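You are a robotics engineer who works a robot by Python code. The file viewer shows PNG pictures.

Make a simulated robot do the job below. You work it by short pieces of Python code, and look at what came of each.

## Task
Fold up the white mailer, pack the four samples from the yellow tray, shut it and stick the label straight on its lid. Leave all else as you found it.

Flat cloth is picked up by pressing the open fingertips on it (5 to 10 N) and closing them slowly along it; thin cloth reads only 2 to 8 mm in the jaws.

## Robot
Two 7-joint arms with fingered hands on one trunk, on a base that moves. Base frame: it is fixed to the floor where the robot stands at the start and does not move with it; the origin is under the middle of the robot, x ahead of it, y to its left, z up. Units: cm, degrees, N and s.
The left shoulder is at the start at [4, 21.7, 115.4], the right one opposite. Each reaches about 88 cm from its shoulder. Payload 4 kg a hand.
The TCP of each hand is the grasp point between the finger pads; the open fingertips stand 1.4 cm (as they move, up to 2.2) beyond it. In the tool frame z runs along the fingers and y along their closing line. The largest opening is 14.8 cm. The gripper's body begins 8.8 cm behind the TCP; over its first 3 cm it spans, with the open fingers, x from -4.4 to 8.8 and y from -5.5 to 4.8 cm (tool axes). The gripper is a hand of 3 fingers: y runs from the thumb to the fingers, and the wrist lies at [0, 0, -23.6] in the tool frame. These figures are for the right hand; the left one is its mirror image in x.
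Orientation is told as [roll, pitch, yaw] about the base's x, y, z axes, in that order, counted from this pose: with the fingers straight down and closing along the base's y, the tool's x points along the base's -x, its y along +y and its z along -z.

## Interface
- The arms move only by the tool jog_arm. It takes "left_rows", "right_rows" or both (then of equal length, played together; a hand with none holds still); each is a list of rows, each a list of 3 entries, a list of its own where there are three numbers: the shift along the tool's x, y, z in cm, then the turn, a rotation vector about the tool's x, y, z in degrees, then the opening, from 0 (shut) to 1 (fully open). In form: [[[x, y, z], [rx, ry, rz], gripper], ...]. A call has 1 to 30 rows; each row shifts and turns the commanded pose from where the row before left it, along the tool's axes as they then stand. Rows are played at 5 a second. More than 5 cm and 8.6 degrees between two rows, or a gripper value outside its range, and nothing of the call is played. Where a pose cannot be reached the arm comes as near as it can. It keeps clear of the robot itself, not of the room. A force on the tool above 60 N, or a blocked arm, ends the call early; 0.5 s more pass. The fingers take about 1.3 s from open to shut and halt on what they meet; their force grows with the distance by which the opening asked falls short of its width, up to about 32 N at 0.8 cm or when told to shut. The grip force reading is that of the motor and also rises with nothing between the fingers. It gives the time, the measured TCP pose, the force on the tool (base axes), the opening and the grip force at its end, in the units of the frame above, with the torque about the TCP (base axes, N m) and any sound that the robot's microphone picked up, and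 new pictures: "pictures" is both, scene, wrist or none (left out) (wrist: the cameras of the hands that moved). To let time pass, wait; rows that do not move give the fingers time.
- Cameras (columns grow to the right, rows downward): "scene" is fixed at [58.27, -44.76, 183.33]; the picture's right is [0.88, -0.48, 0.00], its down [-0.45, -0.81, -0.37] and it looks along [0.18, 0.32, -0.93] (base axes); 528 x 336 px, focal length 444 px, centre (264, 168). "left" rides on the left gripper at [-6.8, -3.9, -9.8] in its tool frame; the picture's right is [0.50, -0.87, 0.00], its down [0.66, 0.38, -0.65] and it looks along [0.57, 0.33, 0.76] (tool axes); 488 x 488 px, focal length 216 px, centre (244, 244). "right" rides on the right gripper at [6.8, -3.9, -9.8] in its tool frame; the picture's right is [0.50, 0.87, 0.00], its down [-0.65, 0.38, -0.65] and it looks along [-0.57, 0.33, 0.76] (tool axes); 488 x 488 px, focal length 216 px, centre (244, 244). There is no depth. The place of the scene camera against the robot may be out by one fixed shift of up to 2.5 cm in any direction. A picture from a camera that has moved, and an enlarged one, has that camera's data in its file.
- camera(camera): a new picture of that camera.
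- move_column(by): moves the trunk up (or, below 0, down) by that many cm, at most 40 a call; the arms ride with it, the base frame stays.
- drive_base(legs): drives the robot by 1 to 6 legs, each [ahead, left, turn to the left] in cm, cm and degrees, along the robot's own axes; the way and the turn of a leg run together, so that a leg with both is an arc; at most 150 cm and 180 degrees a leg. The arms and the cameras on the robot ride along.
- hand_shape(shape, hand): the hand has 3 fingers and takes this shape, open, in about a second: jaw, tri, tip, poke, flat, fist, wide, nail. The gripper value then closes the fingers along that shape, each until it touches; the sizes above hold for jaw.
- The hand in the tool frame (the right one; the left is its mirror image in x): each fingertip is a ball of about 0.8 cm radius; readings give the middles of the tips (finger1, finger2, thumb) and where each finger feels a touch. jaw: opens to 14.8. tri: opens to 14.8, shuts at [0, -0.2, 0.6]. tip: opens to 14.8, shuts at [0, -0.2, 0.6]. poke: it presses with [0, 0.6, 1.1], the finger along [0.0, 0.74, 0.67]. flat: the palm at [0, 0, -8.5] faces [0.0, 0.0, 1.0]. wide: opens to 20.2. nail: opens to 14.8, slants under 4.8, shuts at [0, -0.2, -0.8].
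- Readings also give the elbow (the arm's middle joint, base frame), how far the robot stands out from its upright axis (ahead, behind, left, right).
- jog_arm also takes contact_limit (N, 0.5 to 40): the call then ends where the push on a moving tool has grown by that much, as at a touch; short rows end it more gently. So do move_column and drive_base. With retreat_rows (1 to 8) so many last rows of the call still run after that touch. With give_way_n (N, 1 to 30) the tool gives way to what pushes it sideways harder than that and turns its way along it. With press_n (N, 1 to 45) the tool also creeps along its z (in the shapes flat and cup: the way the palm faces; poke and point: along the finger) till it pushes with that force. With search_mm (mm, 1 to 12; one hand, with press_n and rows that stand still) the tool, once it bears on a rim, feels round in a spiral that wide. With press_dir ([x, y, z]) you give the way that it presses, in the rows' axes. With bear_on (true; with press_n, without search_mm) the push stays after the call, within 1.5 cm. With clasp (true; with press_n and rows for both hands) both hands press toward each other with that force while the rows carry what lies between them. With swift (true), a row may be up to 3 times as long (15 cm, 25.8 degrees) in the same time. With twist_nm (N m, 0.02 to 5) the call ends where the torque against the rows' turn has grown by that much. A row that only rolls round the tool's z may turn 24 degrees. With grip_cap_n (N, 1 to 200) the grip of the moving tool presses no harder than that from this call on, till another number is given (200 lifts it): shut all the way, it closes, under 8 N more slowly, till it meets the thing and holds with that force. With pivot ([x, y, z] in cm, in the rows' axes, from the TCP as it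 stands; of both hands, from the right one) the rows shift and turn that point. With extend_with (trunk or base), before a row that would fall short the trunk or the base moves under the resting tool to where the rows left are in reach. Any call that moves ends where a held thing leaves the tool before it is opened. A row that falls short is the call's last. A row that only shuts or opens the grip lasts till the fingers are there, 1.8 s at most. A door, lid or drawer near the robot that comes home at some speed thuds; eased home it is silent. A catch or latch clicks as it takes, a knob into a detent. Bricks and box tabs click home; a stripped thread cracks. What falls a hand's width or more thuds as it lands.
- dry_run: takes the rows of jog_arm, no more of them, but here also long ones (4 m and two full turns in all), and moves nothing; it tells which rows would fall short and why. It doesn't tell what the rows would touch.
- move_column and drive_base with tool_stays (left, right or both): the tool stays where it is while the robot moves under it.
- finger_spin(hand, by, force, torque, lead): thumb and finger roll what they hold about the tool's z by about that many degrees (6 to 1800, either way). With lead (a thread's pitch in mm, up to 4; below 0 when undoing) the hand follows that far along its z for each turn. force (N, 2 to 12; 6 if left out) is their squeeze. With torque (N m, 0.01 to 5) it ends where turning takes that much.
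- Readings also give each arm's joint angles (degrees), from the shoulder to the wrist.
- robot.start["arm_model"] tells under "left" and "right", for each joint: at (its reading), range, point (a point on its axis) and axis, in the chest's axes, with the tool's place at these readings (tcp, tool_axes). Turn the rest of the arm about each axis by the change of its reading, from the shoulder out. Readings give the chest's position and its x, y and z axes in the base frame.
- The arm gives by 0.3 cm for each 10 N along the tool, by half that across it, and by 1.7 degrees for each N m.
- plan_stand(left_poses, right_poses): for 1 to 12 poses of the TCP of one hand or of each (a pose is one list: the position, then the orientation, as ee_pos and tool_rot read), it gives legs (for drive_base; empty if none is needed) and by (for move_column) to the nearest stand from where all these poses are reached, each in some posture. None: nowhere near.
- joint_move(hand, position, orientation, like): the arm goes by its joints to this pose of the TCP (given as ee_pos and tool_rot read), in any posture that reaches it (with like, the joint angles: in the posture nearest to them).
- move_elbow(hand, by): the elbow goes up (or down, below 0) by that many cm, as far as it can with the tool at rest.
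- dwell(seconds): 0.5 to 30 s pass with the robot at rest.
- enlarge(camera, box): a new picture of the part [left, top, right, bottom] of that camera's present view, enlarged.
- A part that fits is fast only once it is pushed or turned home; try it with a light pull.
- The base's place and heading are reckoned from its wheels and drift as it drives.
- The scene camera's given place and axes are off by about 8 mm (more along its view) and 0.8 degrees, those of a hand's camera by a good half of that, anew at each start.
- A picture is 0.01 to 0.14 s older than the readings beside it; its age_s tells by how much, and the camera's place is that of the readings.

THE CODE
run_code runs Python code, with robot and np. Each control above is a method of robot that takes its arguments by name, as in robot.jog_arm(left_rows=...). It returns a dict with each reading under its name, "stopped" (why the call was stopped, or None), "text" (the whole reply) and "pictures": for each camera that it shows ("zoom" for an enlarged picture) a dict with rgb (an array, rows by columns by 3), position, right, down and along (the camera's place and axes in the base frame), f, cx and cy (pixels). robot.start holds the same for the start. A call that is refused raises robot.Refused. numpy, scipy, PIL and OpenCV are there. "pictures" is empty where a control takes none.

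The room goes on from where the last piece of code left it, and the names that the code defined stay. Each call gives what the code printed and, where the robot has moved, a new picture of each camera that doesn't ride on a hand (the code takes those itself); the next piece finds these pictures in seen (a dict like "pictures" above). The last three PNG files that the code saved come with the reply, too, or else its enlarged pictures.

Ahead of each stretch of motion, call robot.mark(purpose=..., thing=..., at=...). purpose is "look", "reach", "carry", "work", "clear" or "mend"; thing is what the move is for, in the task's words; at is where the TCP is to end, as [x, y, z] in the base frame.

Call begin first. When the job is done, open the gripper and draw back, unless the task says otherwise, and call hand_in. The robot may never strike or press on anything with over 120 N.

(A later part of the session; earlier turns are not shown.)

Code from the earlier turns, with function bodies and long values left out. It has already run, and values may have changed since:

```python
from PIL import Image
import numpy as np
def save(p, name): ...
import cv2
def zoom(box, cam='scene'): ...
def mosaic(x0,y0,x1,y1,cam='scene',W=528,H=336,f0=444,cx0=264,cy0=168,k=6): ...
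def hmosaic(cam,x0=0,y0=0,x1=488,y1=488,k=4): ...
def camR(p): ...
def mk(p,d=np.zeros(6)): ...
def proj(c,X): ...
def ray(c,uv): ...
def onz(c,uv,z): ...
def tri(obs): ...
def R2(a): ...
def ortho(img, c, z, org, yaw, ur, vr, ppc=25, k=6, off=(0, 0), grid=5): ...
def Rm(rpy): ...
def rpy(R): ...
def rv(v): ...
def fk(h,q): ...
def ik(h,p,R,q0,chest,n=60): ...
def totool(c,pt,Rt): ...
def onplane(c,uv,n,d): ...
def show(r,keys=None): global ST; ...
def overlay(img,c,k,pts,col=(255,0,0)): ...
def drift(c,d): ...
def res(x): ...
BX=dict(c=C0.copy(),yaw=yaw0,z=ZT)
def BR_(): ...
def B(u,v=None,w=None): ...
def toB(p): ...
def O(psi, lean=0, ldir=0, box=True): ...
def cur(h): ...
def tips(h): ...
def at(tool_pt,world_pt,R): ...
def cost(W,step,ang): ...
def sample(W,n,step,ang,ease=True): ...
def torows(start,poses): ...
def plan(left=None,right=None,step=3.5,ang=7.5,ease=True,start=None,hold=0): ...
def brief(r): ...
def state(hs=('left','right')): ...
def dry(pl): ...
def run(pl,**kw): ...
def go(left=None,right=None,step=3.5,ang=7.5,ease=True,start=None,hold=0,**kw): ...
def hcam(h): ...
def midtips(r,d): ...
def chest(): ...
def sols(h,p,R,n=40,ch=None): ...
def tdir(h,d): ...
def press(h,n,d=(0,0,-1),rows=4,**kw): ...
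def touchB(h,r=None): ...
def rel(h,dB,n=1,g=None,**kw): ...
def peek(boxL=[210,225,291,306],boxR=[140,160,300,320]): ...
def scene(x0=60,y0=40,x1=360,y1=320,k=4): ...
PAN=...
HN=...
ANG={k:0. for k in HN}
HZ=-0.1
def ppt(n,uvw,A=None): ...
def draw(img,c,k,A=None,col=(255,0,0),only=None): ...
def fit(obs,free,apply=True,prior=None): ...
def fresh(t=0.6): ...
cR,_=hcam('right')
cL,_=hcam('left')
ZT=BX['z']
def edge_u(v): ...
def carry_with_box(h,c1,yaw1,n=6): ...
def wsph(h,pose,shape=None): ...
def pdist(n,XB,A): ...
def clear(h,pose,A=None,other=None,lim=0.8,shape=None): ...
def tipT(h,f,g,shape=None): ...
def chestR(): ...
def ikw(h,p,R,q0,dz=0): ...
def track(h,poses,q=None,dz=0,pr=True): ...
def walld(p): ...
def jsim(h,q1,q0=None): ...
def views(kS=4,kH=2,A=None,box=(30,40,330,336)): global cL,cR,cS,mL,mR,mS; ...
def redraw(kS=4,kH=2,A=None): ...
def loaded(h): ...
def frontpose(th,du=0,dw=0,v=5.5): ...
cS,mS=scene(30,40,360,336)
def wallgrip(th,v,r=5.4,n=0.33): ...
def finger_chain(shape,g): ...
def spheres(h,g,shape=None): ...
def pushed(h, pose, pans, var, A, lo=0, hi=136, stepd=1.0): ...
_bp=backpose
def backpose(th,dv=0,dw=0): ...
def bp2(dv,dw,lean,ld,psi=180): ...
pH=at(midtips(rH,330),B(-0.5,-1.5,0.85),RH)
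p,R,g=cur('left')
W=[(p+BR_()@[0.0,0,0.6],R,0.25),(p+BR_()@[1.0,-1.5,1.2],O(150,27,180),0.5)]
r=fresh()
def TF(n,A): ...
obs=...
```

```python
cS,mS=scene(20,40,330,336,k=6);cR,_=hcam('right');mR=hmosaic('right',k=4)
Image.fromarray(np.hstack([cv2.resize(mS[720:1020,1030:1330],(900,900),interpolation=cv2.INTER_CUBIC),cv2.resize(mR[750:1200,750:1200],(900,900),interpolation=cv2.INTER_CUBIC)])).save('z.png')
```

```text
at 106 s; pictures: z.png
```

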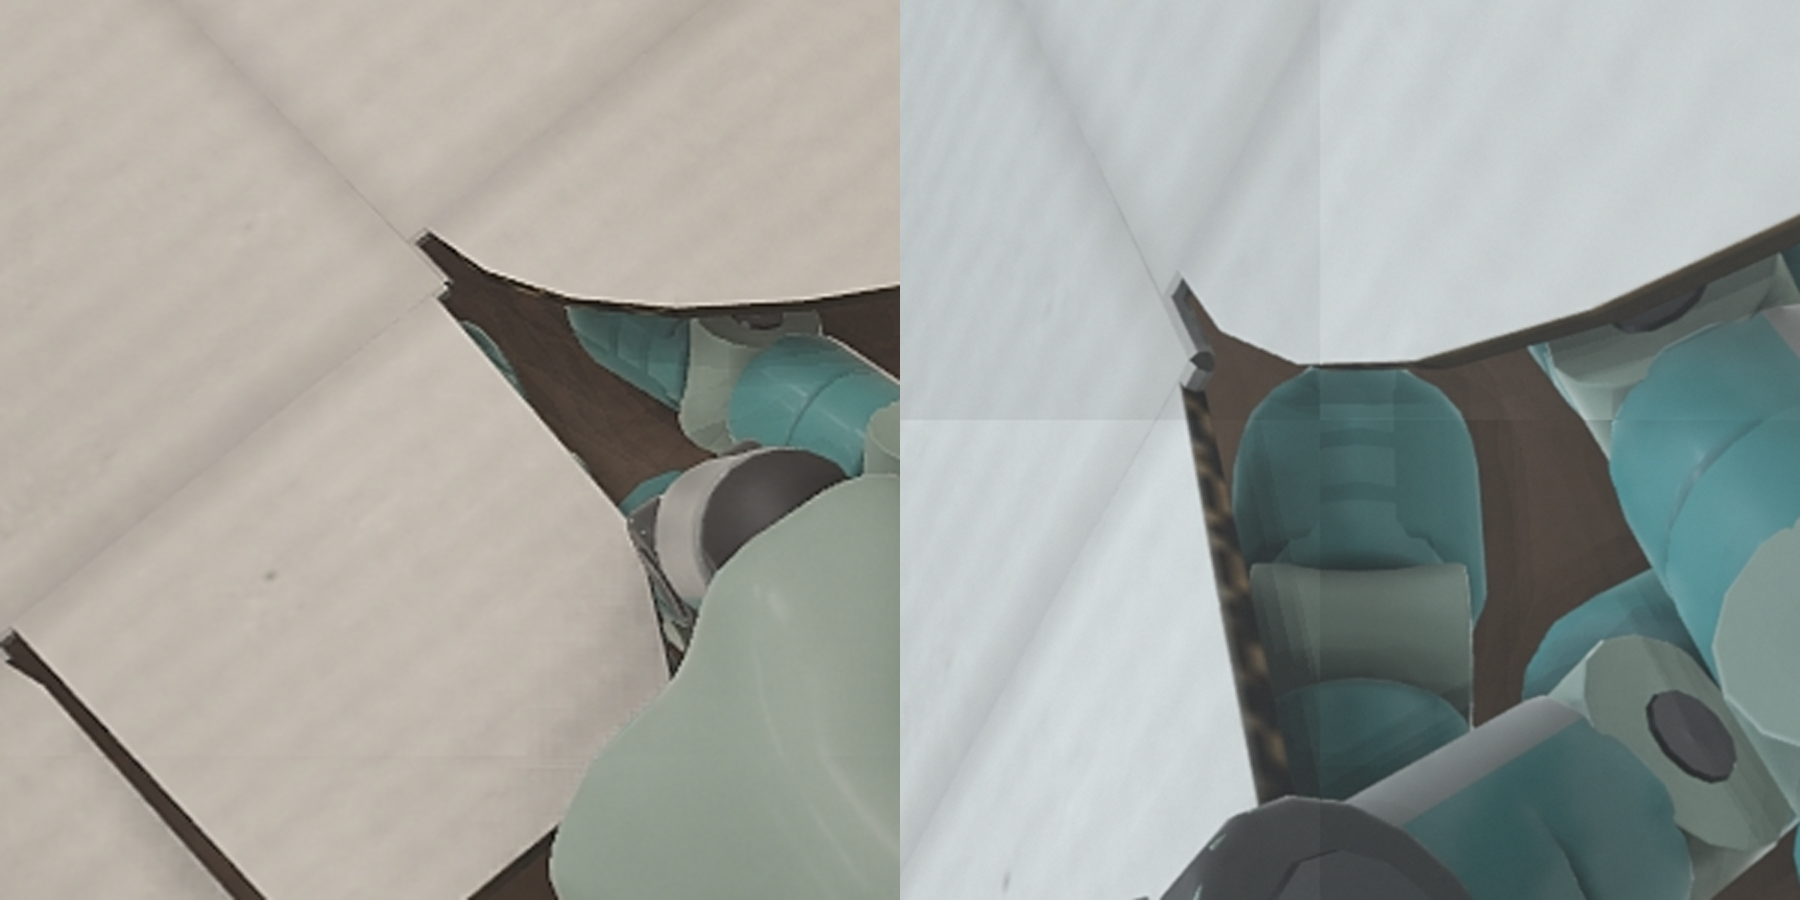

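```python
def sp(x,y): return ((1030+x/3)/6,(720+y/3)/6)
def rp(x,y): return ((750+(x-900)/2)/4,(750+y/2)/4)
for nm,a,b in [('ear root (14.45,-11.5)',(438,298),(1181,385)),('lid/back (14.64,-10.67)',(413,240),(1168,291)),('wing root (14.95,-10.67)',(428,230),(1180,273))]:
    X,e=tri([(cS,sp(*a)),(cR,rp(*b))]);print(nm,toB(X).round(2),np.round(e,2))
print(toB(tips('right')).round(2))
print(toB(onz(cS,sp(8,640),ZT+3.3)).round(2),'BR at h 3.3')
```

```text
ear root (14.45,-11.5) [ 14.22 -12.44   4.18] [0.13 0.13]
lid/back (14.64,-10.67) [ 14.49 -11.58   4.02] [0.14 0.14]
wing root (14.95,-10.67) [ 14.7  -11.61   4.03] [0.14 0.14]
[[ 16.21 -13.18   1.88]
 [ 13.52 -12.61   2.18]
 [ 14.57 -16.24   1.05]]
[  7.71 -11.96   3.3 ] BR at h 3.3
at 106 s; pictures: none, as the robot has not moved
```

```python
BX['c']=np.array([48.5,0.45]);BX['yaw']=12.5;ANG.update(back=0,lid=0,outR=0,outL=0,tilt=0,roll=-6,dz=2.2,front=73)
gH=0.7;rH=0.65+7.6*gH
RH=O(150,28,180);pH=at(midtips(rH,330),B(0.0,-1.5,0.85),RH);HL=(pH,RH,gH)
WL=[(pH+BR_()@[-0.8,0.8,3.6],RH,gH),(pH+[0,0,2.2],RH,gH),(pH+[0,0,0.3],RH,gH)]
for P in WL[:2]: print(clear('left',P,lim=1.0))
print(clear('left',HL,dict(roll=0,dz=0,back=35)))
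robot.mark(purpose='work',thing='hold the base of the white mailer down',at=pH.tolist())
r=go(left=WL,step=0.9,ang=4)
r=press('left',36,rows=4,bear_on=True)
r=fresh();state();print(touchB('right',r),touchB('left',r));ANG.update(roll=0,dz=0,back=30);views(box=(20,20,330,336))
```

```text
f22~base 0.7i, f10~front 0.5o
f22~base -0.7i, body~front -0.6o
f22~base -0.0i, body~front -0.5o, f22~table 0.2
rows 12 | every row is in reach
t 109.0 stopped None ['left_touch: [[-2.86, 1.7, -7.94], [5.42, 3.59, 1.35], -]', 'right_touch: [-, [-2.91, 0.67, -4.85], -]', "left joints allow a turn about the tool's z of: [220.0, -170.0]"]
   left err [0.01 0.3  0.24] 0.8
t 110.5 stopped None ['left_mean force: [-3.71, 0.29, 20.53]', 'left_touch: [-, [5.37, 3.33, 1.33], [-0.49, -6.8, 1.35]]', 'right_mean force: [1.98, 0.08, -4.41]', 'right_touch: [-, [-1.67, 0.67, 1.54], -]', "left joints allow a turn about the tool's z of: [220.0, -180.0]"]
t 111.1 stopped None ['left_mean force: [-5.86, 1.91, 32.13]', 'left_touch: [-, [5.29, 3.3, 1.37], [-0.52, -6.61, 1.35]]', 'right_mean force: [2.31, -1.25, -6.17]', 'right_touch: [-, [-1.69, 0.51, 1.48], -]']
left tcpB [-2.77 -1.48 -0.16] rot [-15.8, 26.4, 159.2] F [-5.   4.2 34.7] gap 10.29 gf 0.0 
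   tipsB [[-7.66, -1.52, -3.7], [0.23, -6.48, 1.16], [0.09, 3.87, 0.82]] tool [[-5.22, 2.99, 0.57], [5.29, 2.76, 0.42], [-0.06, -6.11, 0.57]] 
   q [79.0, -5.1, -121.2, 107.6, 75.6, -102.0, 44.2] elbow [40.94, 20.22, 118.86]
right tcpB [ 14.85 -13.03   3.46] rot [-62.0, 1.0, -173.9] F [ 2.2 -4.4 -6.5] gap 0.01 gf 0.1 
   tipsB [[16.22, -12.47, 1.75], [13.56, -12.05, 1.86], [14.6, -15.55, 0.93]] tool [[1.27, 1.2, 1.44], [-1.42, 1.0, 1.48], [-0.01, 3.42, -1.04]] 
   q [56.4, 28.3, -61.0, 37.3, -79.4, 90.7, -129.4] elbow [41.48, -32.83, 110.26]
[None, [13.31, -11.79, 2.29], None] [None, [0.48, -6.96, 0.21], [0.35, 4.52, 0.06]]
at 111 s; pictures: scene, s.png, h.png
```

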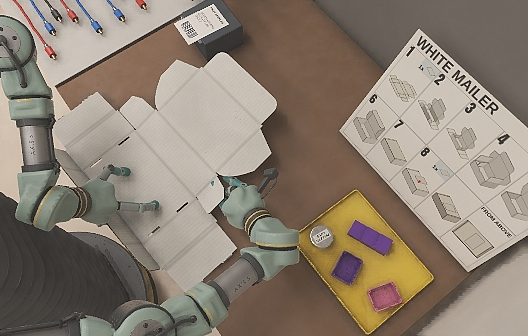

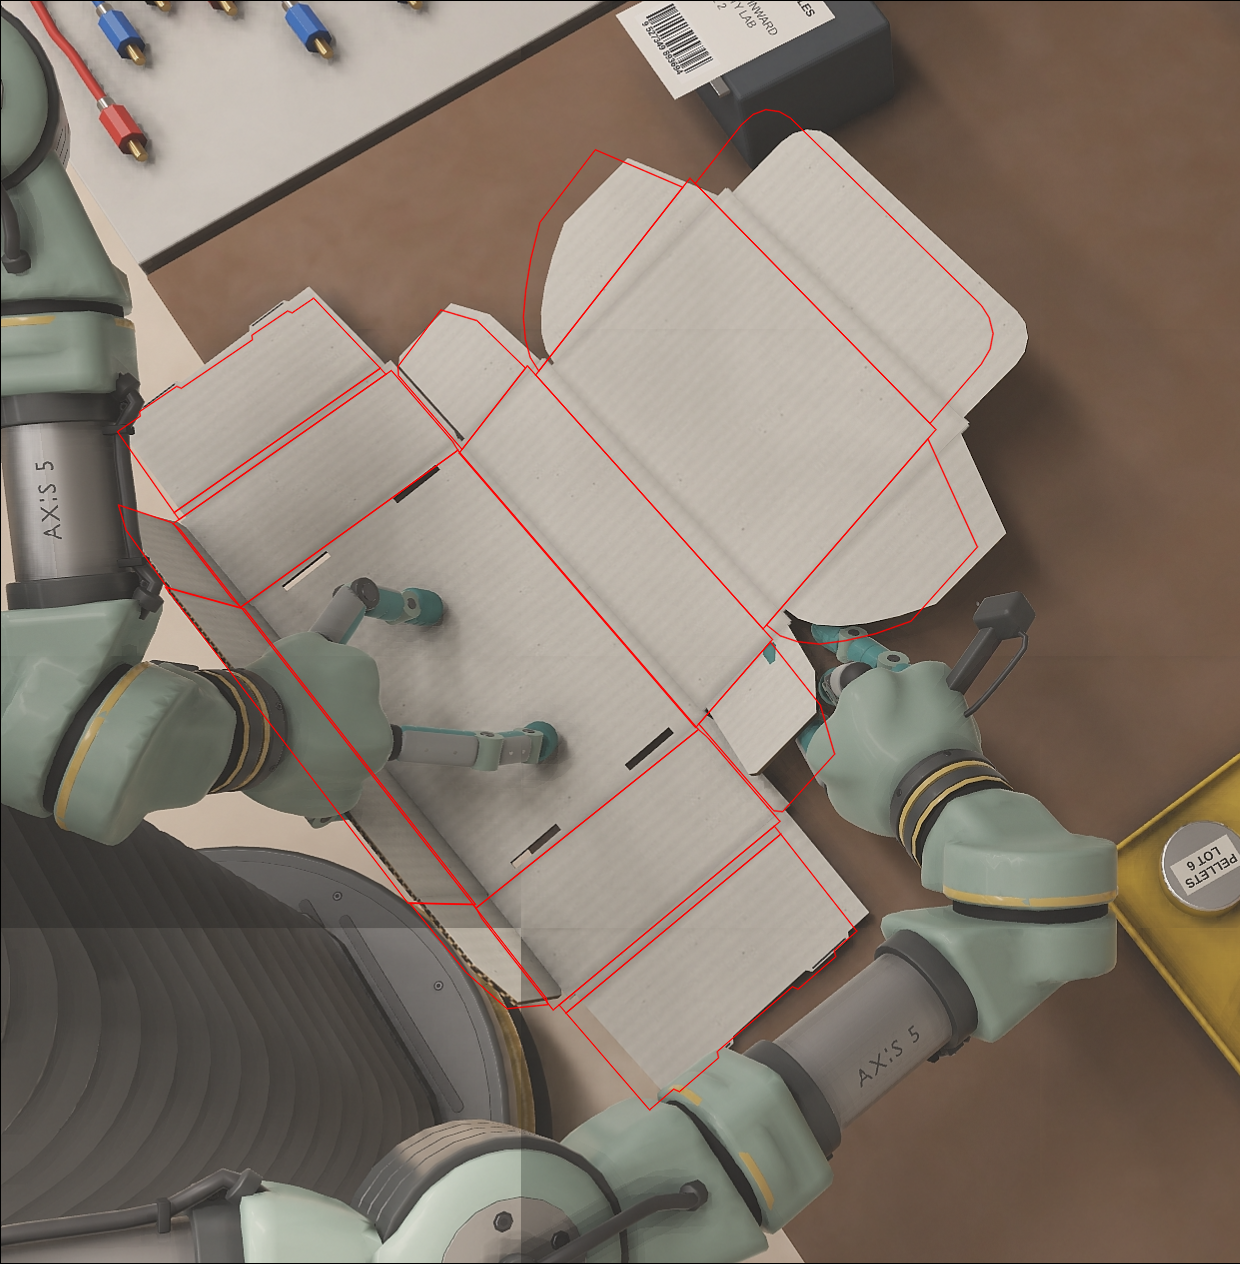

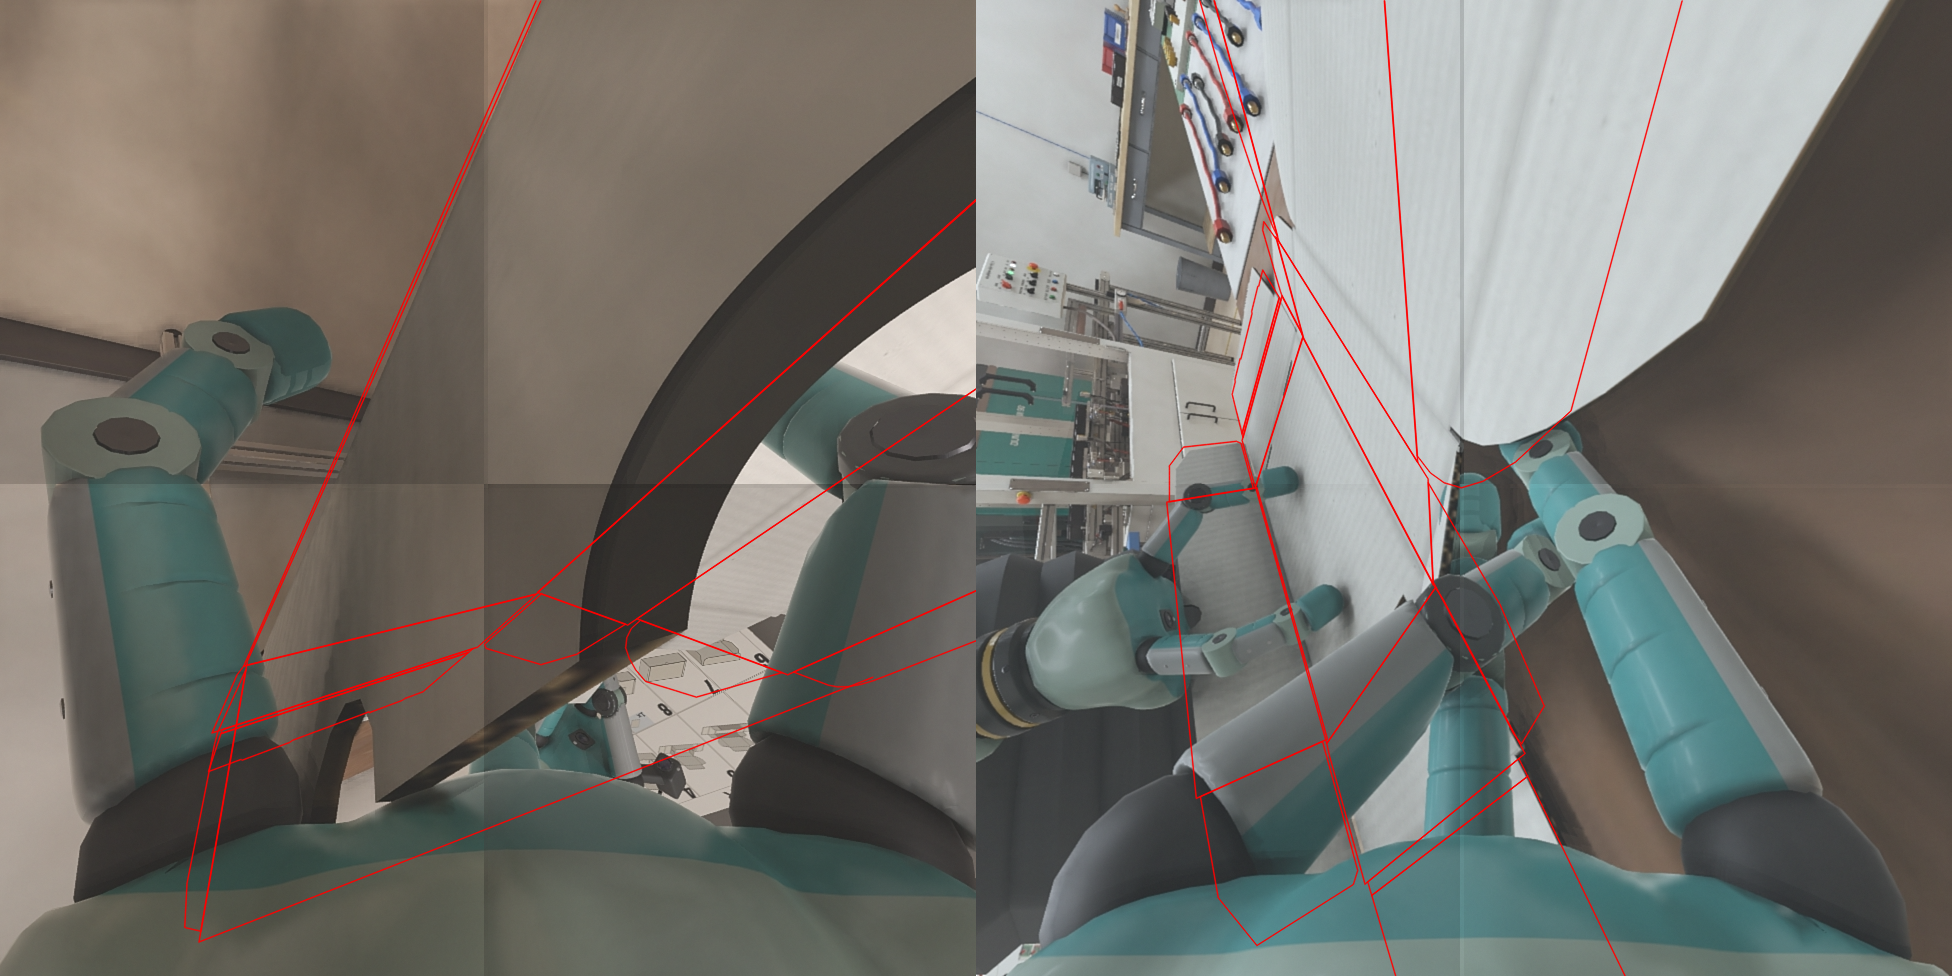

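```python
obs=[('inL',(7.03,26.33),cS,(309,287),4),('base',(7.78,11.53),cS,(463,439),4),('base',(7.8,-11.55),cS,(707,712),4),('inR',(7.03,-26.33),cS,(869,915),4),('wingL',(26.72,16.8),cS,(627,158),4),('wingR',(26.73,-16.8),cS,(1006,533),4),('lid',(29.57,-10.67),cS,(969,424),4),('lid',(29.57,10.67),cS,(725,188),4),
('base',(-5.6,-11.13),cS,(512,865),4),('base',(5.6,11.13),cS,(438,468),4),('base',(5.6,-11.13),cS,(671,730),4),('base',(-5.6,11.13),cS,(284,588),4),('wingR',(21.24,-16.8),cR,(1703-976,320),2),('lid',(14.95,-10.67),cR,(1452-976,428),2)]
fit(obs,['x','y','yaw','tilt','roll','dz','back','lid'],prior={'roll':(0,1),'dz':(0.2,0.1)})
redraw();state();print([ (v,round(edge_u(v),1)) for v in(-26,-11,0,11,26)]);print(ppt('base',PAN['base']).round(1))
```

```text
{'x': np.float64(49.06), 'y': np.float64(0.66), 'yaw': np.float64(13.31), 'tilt': np.float64(2.96), 'roll': np.float64(0.21), 'dz': np.float64(0.21), 'back': np.float64(15.87), 'lid': np.float64(-0.99)} res cm [0.19 0.06 0.07 0.07 0.09 0.19 0.13 0.1  0.12 0.08 0.14 0.06 0.22 0.26]
left tcpB [-3.38 -1.51 -0.16] rot [-15.8, 26.4, 159.2] F [-5.   4.3 34.7] gap 10.29 gf 0.0 
   tipsB [[-8.28, -1.48, -3.7], [-0.46, -6.56, 1.16], [-0.45, 3.79, 0.82]] tool [[-5.22, 2.99, 0.57], [5.29, 2.76, 0.42], [-0.06, -6.11, 0.57]] 
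   q [79.0, -5.1, -121.2, 107.6, 75.6, -102.0, 44.2] elbow [40.94, 20.22, 118.86]
right tcpB [ 14.07 -13.32   3.46] rot [-62.0, 1.0, -173.9] F [ 2.1 -4.4 -6.5] gap 0.01 gf 0.1 
   tipsB [[15.45, -12.78, 1.75], [12.79, -12.31, 1.86], [13.78, -15.83, 0.93]] tool [[1.27, 1.2, 1.44], [-1.42, 1.0, 1.48], [-0.01, 3.42, -1.04]] 
   q [56.4, 28.3, -61.0, 37.3, -79.4, 90.7, -129.4] elbow [41.48, -32.83, 110.26]
[(-26, np.float64(-5.8)), (-11, np.float64(-4.4)), (0, np.float64(-3.3)), (11, np.float64(-2.3)), (26, np.float64(-0.9))]
[[ -7.6 -11.7  -0.2]
 [ -7.6  11.7  -0.1]
 [  7.6  11.7   0.6]
 [  7.6 -11.7   0.6]]
at 111 s; pictures: s.png, h.png
```

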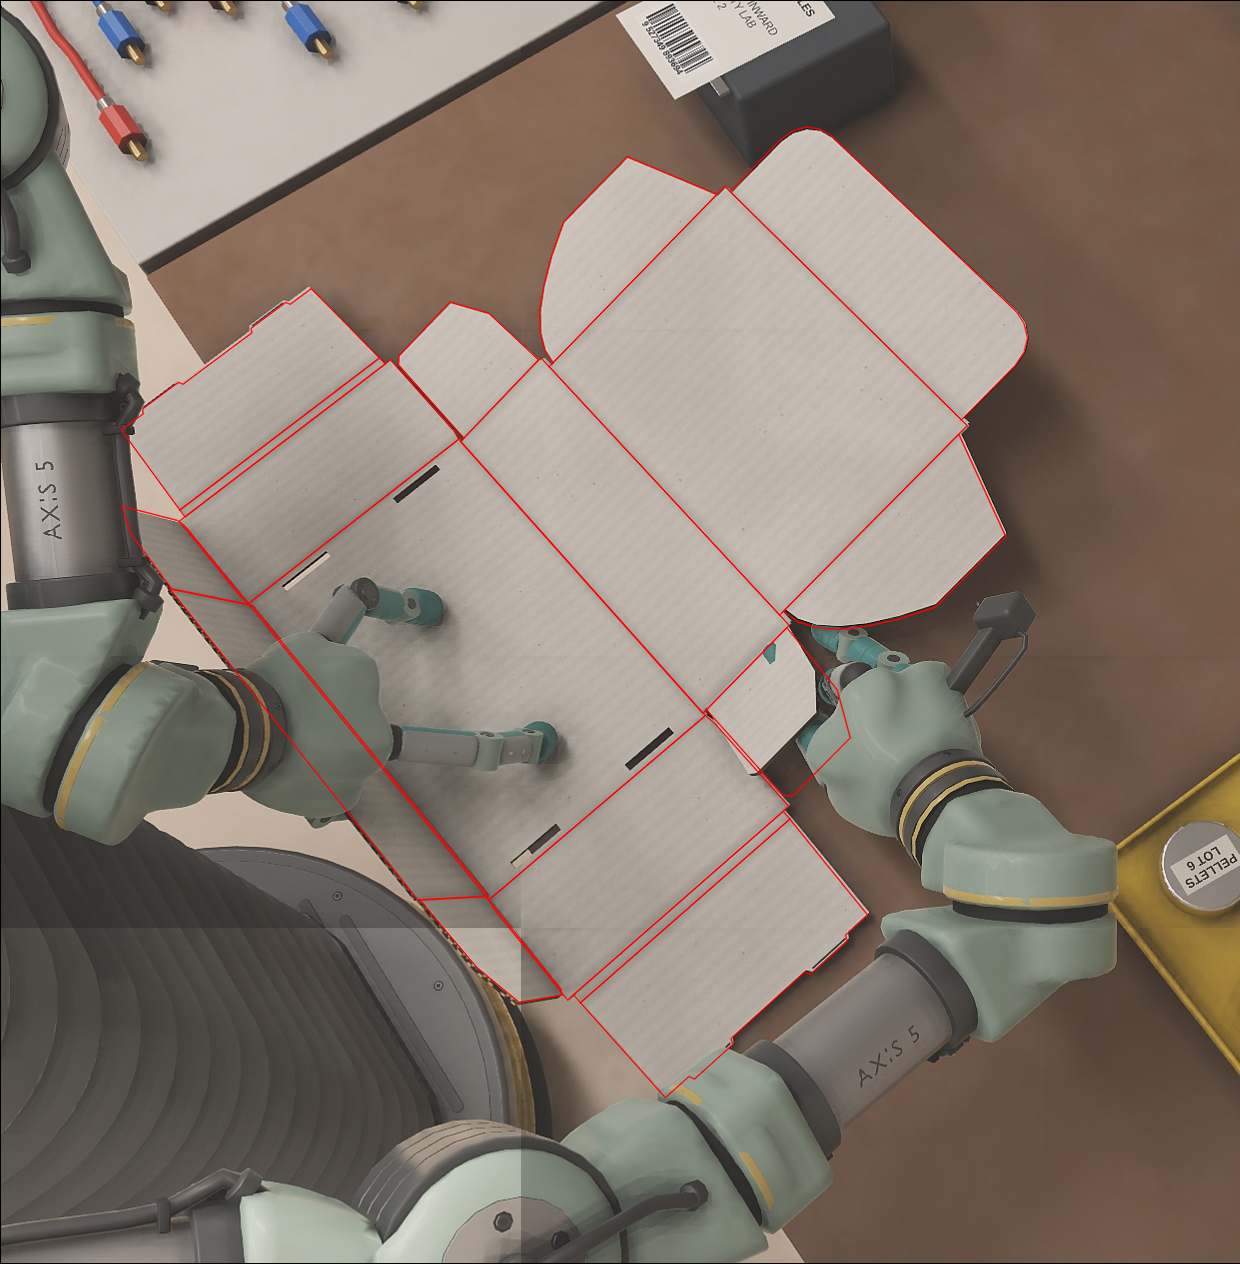

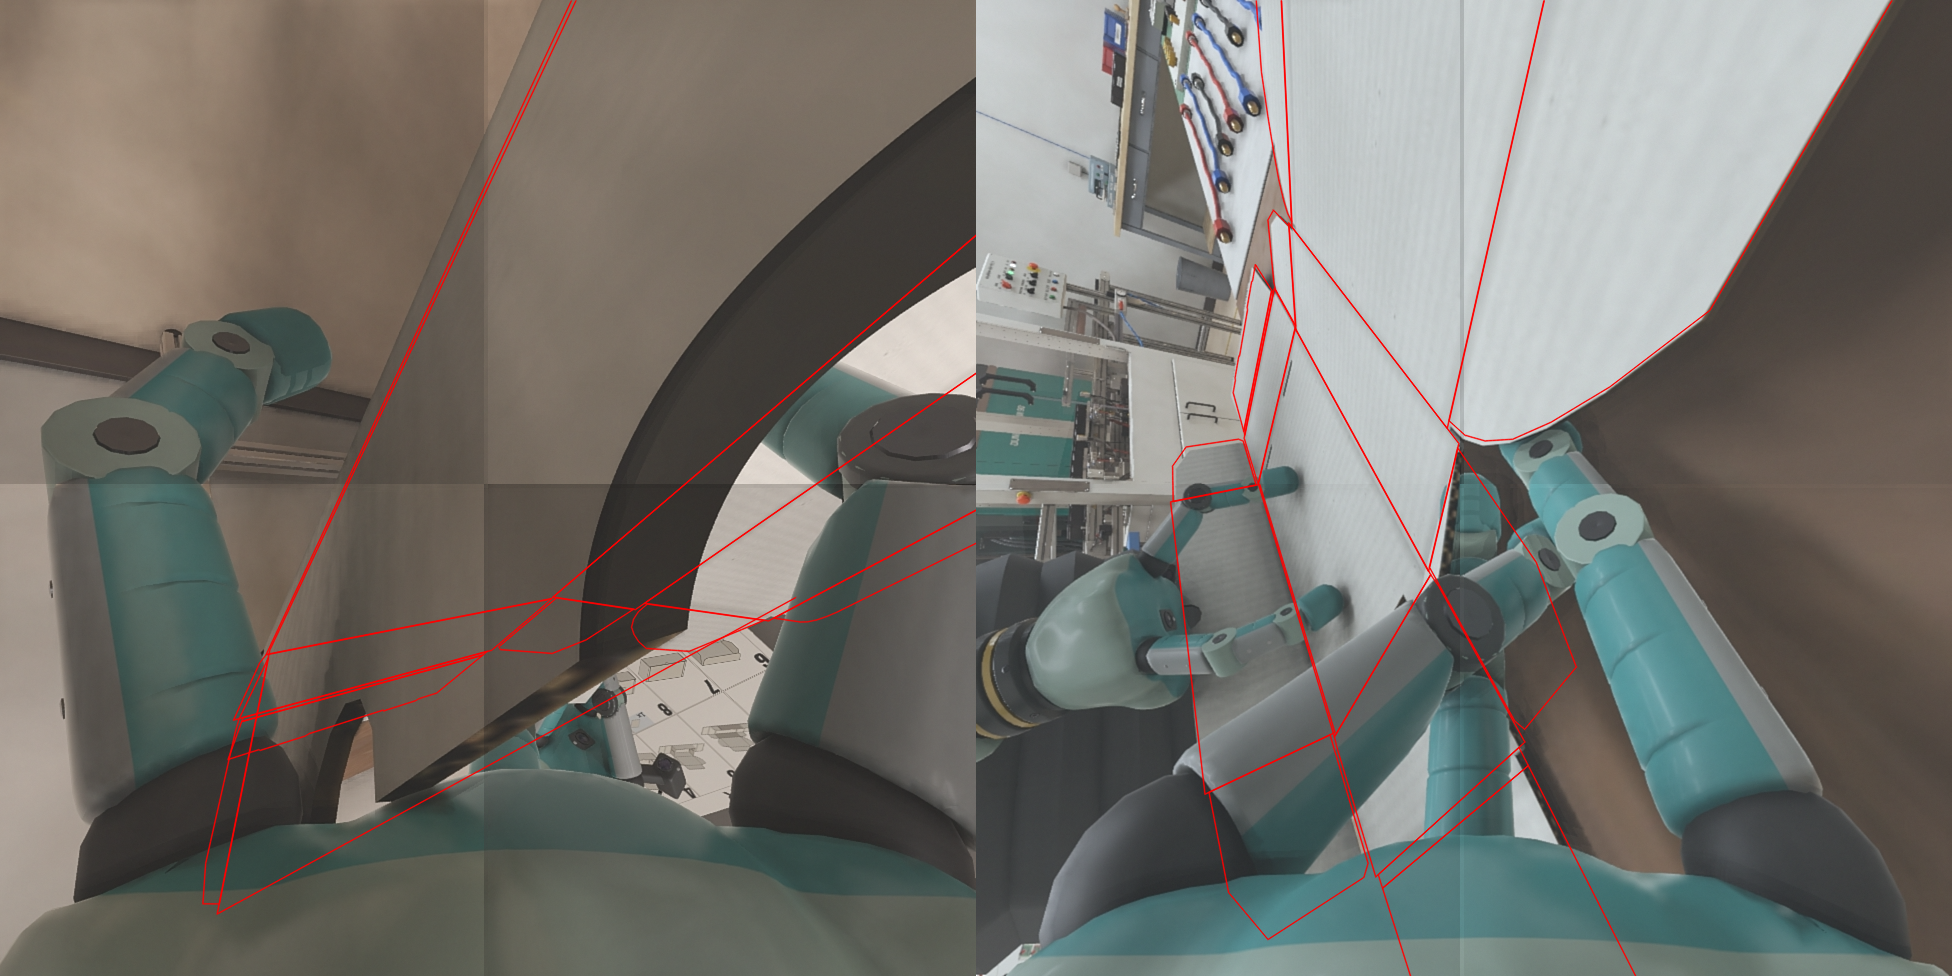

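```python
def backpose(th,dv=0,dw=0):
    T=[33,45,60,75,90,133]
    return _bp(th,dv,dw,psi=175,lean=np.interp(th,T,[62,64,64,60,54,42]),ld=np.interp(th,T,[262,264,269,277,282,275]))
W=[backpose(40,-2.2),backpose(52,-1.9),backpose(65,-1.2)]
robot.mark(purpose='work',thing='fold up the back wall and lid of the white mailer',at=backpose(133)[0].tolist())
pl=plan(right=W,step=0.7,ang=3,start=loaded('right'));assert dry(pl)
r=press('left',44,rows=3,bear_on=True)
r=run(pl)
r=fresh();state();print(touchB('right',r));ANG.update(tilt=0,roll=0,dz=0,back=60,lid=0);views(box=(20,0,330,336))
```

```text
rows 7 | every row is in reach
t 112.4 stopped None ['left_mean force: [-7.53, 4.22, 42.73]', 'left_touch: [-, [5.36, 3.4, 1.58], [-0.55, -6.58, 1.4]]', 'right_mean force: [2.38, -3.14, -6.65]', 'right_touch: [-, [-1.69, 0.37, 1.53], -]', "left joints allow a turn about the tool's z of: [220.0, -180.0]"]
t 114.5 stopped None ['left_touch: [-, [5.28, 3.64, 1.56], [-0.53, -6.46, 1.31]]', 'right_touch: [-, [-1.87, -0.33, 0.3], [0.33, -3.37, -6.9]]', "right joints allow a turn about the tool's z of: [300.0, -40.0]"]
   right err [ 0.36 -0.02  0.31] 0.3
t 115.1 stopped None ['left_mean force: [-3.61, 6.37, 45.52]', 'left_touch: [-, [5.22, 3.7, 1.62], [-0.44, -6.39, 1.31]]', 'right_mean force: [4.54, -2.36, -2.47]', 'right_touch: [-, [-2.21, -0.08, 0.73], [0.2, -3.2, -6.76]]']
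left tcpB [-3.35 -1.24 -0.06] rot [-15.0, 25.9, 160.2] F [-2.   5.8 44.3] gap 10.32 gf 0.0 
   tipsB [[-8.3, -1.29, -3.53], [-0.46, -6.54, 0.94], [-0.46, 3.9, 0.74]] tool [[-5.22, 2.99, 0.57], [5.22, 3.13, 0.64], [0.0, -5.92, 0.67]] 
   q [79.1, -4.7, -120.6, 107.2, 76.1, -101.4, 43.7] elbow [40.92, 20.56, 119.19]
right tcpB [ 12.92 -12.16   6.31] rot [-63.1, -5.8, -168.3] F [ 4.  -3.7 -0.9] gap 0.01 gf 0.0 
   tipsB [[14.03, -11.45, 4.47], [11.6, -10.98, 5.92], [12.58, -14.63, 3.75]] tool [[1.27, 1.2, 1.44], [-1.31, -0.04, 1.26], [-0.01, 3.42, -1.04]] 
   q [61.7, 25.4, -66.4, 30.9, -81.5, 103.8, -132.4] elbow [42.99, -30.93, 112.32]
[None, [10.72, -11.41, 6.28], [13.59, -16.77, 12.18]]
at 115 s; pictures: scene, s.png, h.png
```

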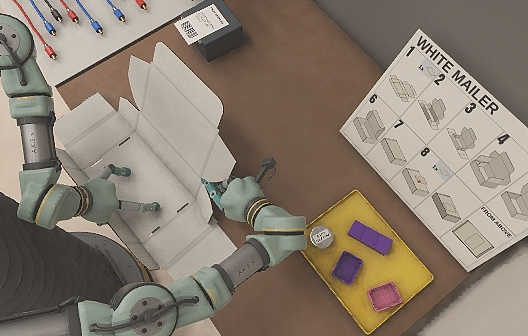

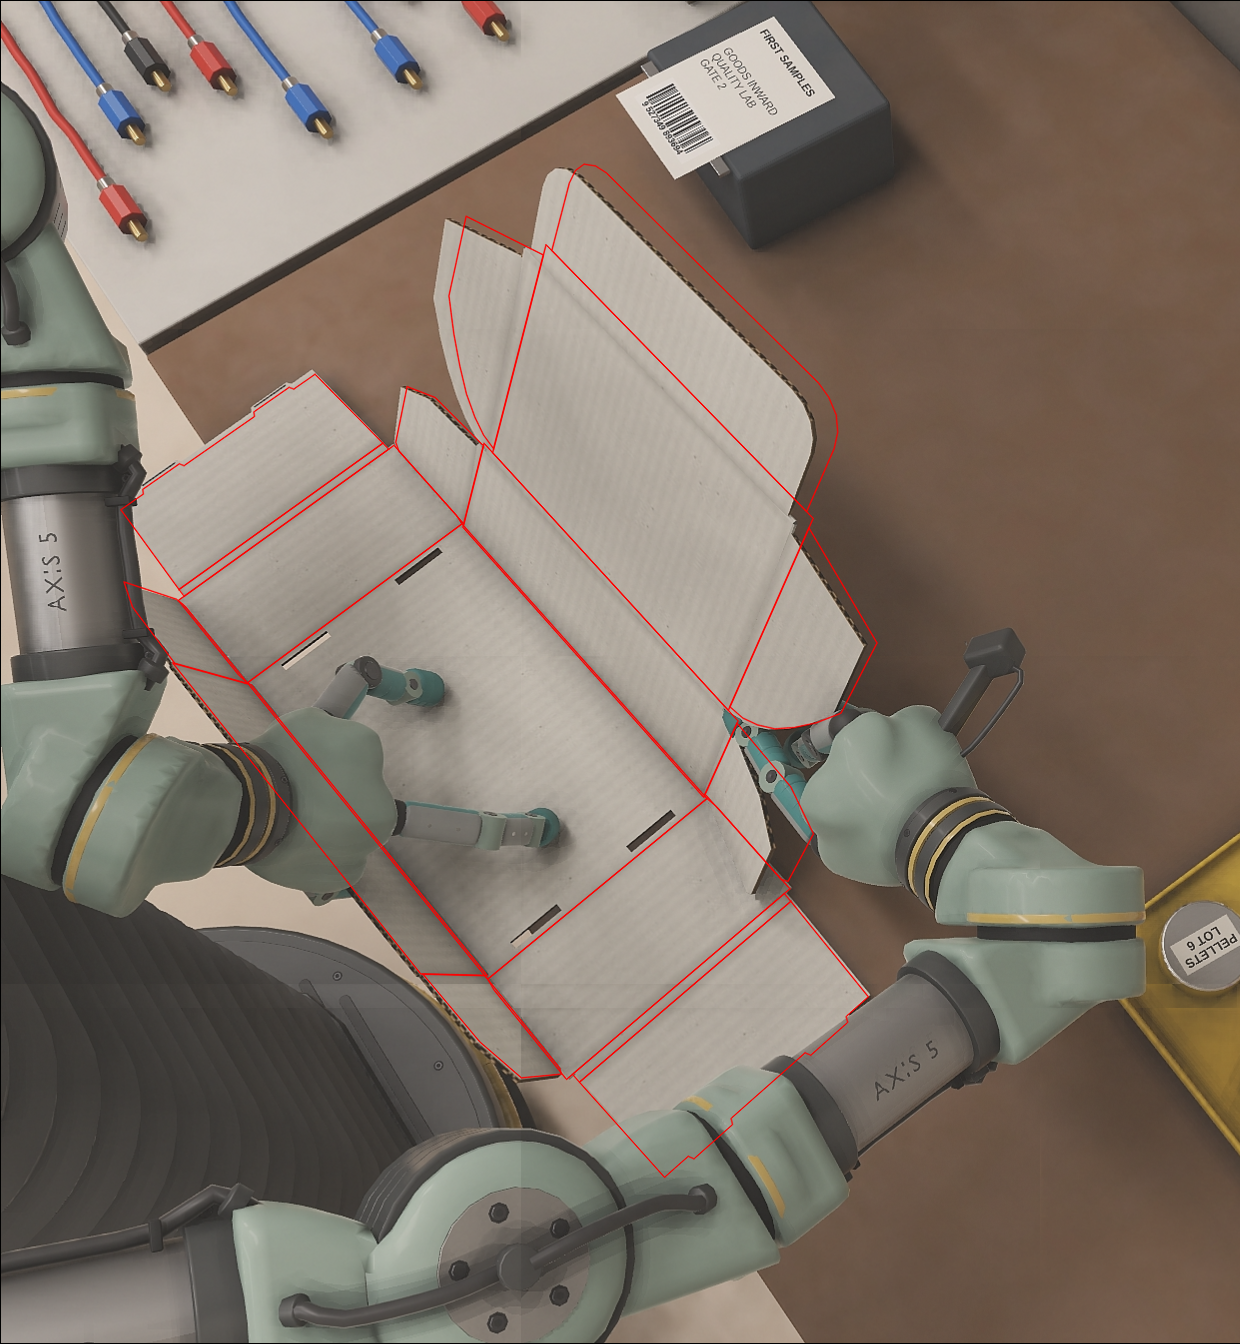

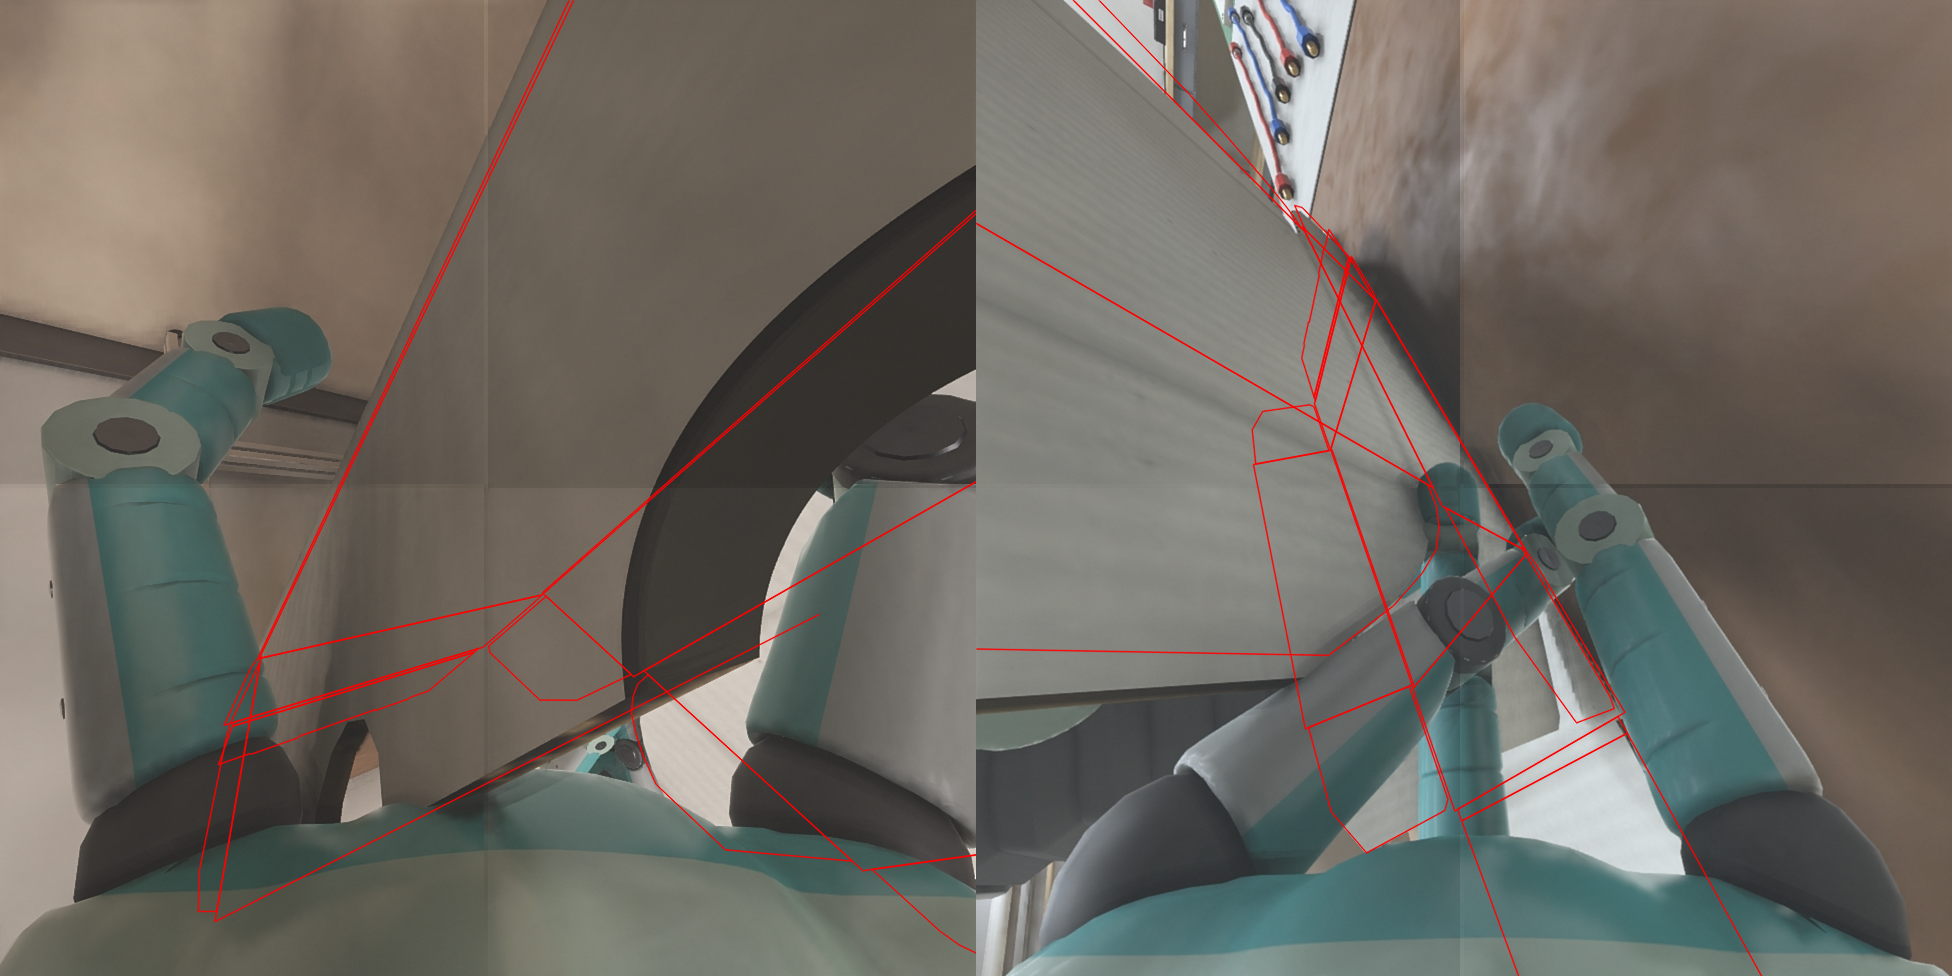

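```python
def backpose(th,dv=0,dw=0,r=5.1):
    T=[33,45,60,75,90,133]
    return _bp(th,dv,dw,r=r,e=0.9,psi=175,lean=np.interp(th,T,[62,64,64,60,54,42]),ld=np.interp(th,T,[262,264,270,279,285,277]))
W=[backpose(76,-0.3,r=5.4),backpose(90,0.6),backpose(105,0.8)]
r=go(right=W,step=0.9,ang=4)
r=fresh();state();print(touchB('right',r));ANG.update(back=105,beR=15);views(box=(20,0,330,336))
```

```text
rows 8 | every row is in reach
t 117.7 stopped None ['left_touch: [-, [5.27, 3.71, 1.44], [-0.49, -6.64, 1.29]]', 'right_touch: [-, [-3.3, 1.73, -0.37], -]', "right joints allow a turn about the tool's z of: [280.0, -60.0]"]
   right err [ 0.15 -0.08  0.18] 0.6
t 118.3 stopped None ['left_mean force: [-6.39, 4.06, 44.89]', 'left_touch: [-, [5.2, 3.65, 1.34], [-0.58, -6.59, 1.29]]', 'right_mean force: [10.34, -0.72, -0.78]', 'right_touch: [-, [-3.19, 1.44, -0.48], -]']
left tcpB [-3.6  -1.48 -0.12] rot [-14.8, 26.3, 159.4] F [-5.2  5.2 44.1] gap 10.35 gf 0.0 
   tipsB [[-8.53, -1.47, -3.61], [-0.77, -6.85, 0.96], [-0.61, 3.81, 0.68]] tool [[-5.22, 2.99, 0.57], [5.27, 3.14, 0.62], [-0.07, -6.09, 0.66]] 
   q [79.4, -4.5, -120.5, 108.3, 75.6, -101.4, 43.7] elbow [40.82, 20.49, 119.1]
right tcpB [ 9.2  -9.77  6.43] rot [-48.4, -12.7, -165.3] F [ 9.1 -3.2 -0.4] gap 0.01 gf 0.1 
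   tipsB [[10.03, -9.47, 4.35], [7.21, -9.28, 5.31], [8.86, -12.83, 4.62]] tool [[1.27, 1.2, 1.44], [-1.68, 0.79, 1.42], [-0.01, 3.42, -1.04]] 
   q [63.7, 31.1, -71.0, 55.9, -90.5, 97.2, -106.7] elbow [42.67, -34.11, 113.34]
[None, [5.96, -11.17, 6.4], None]
at 118 s; pictures: scene, s.png, h.png
```

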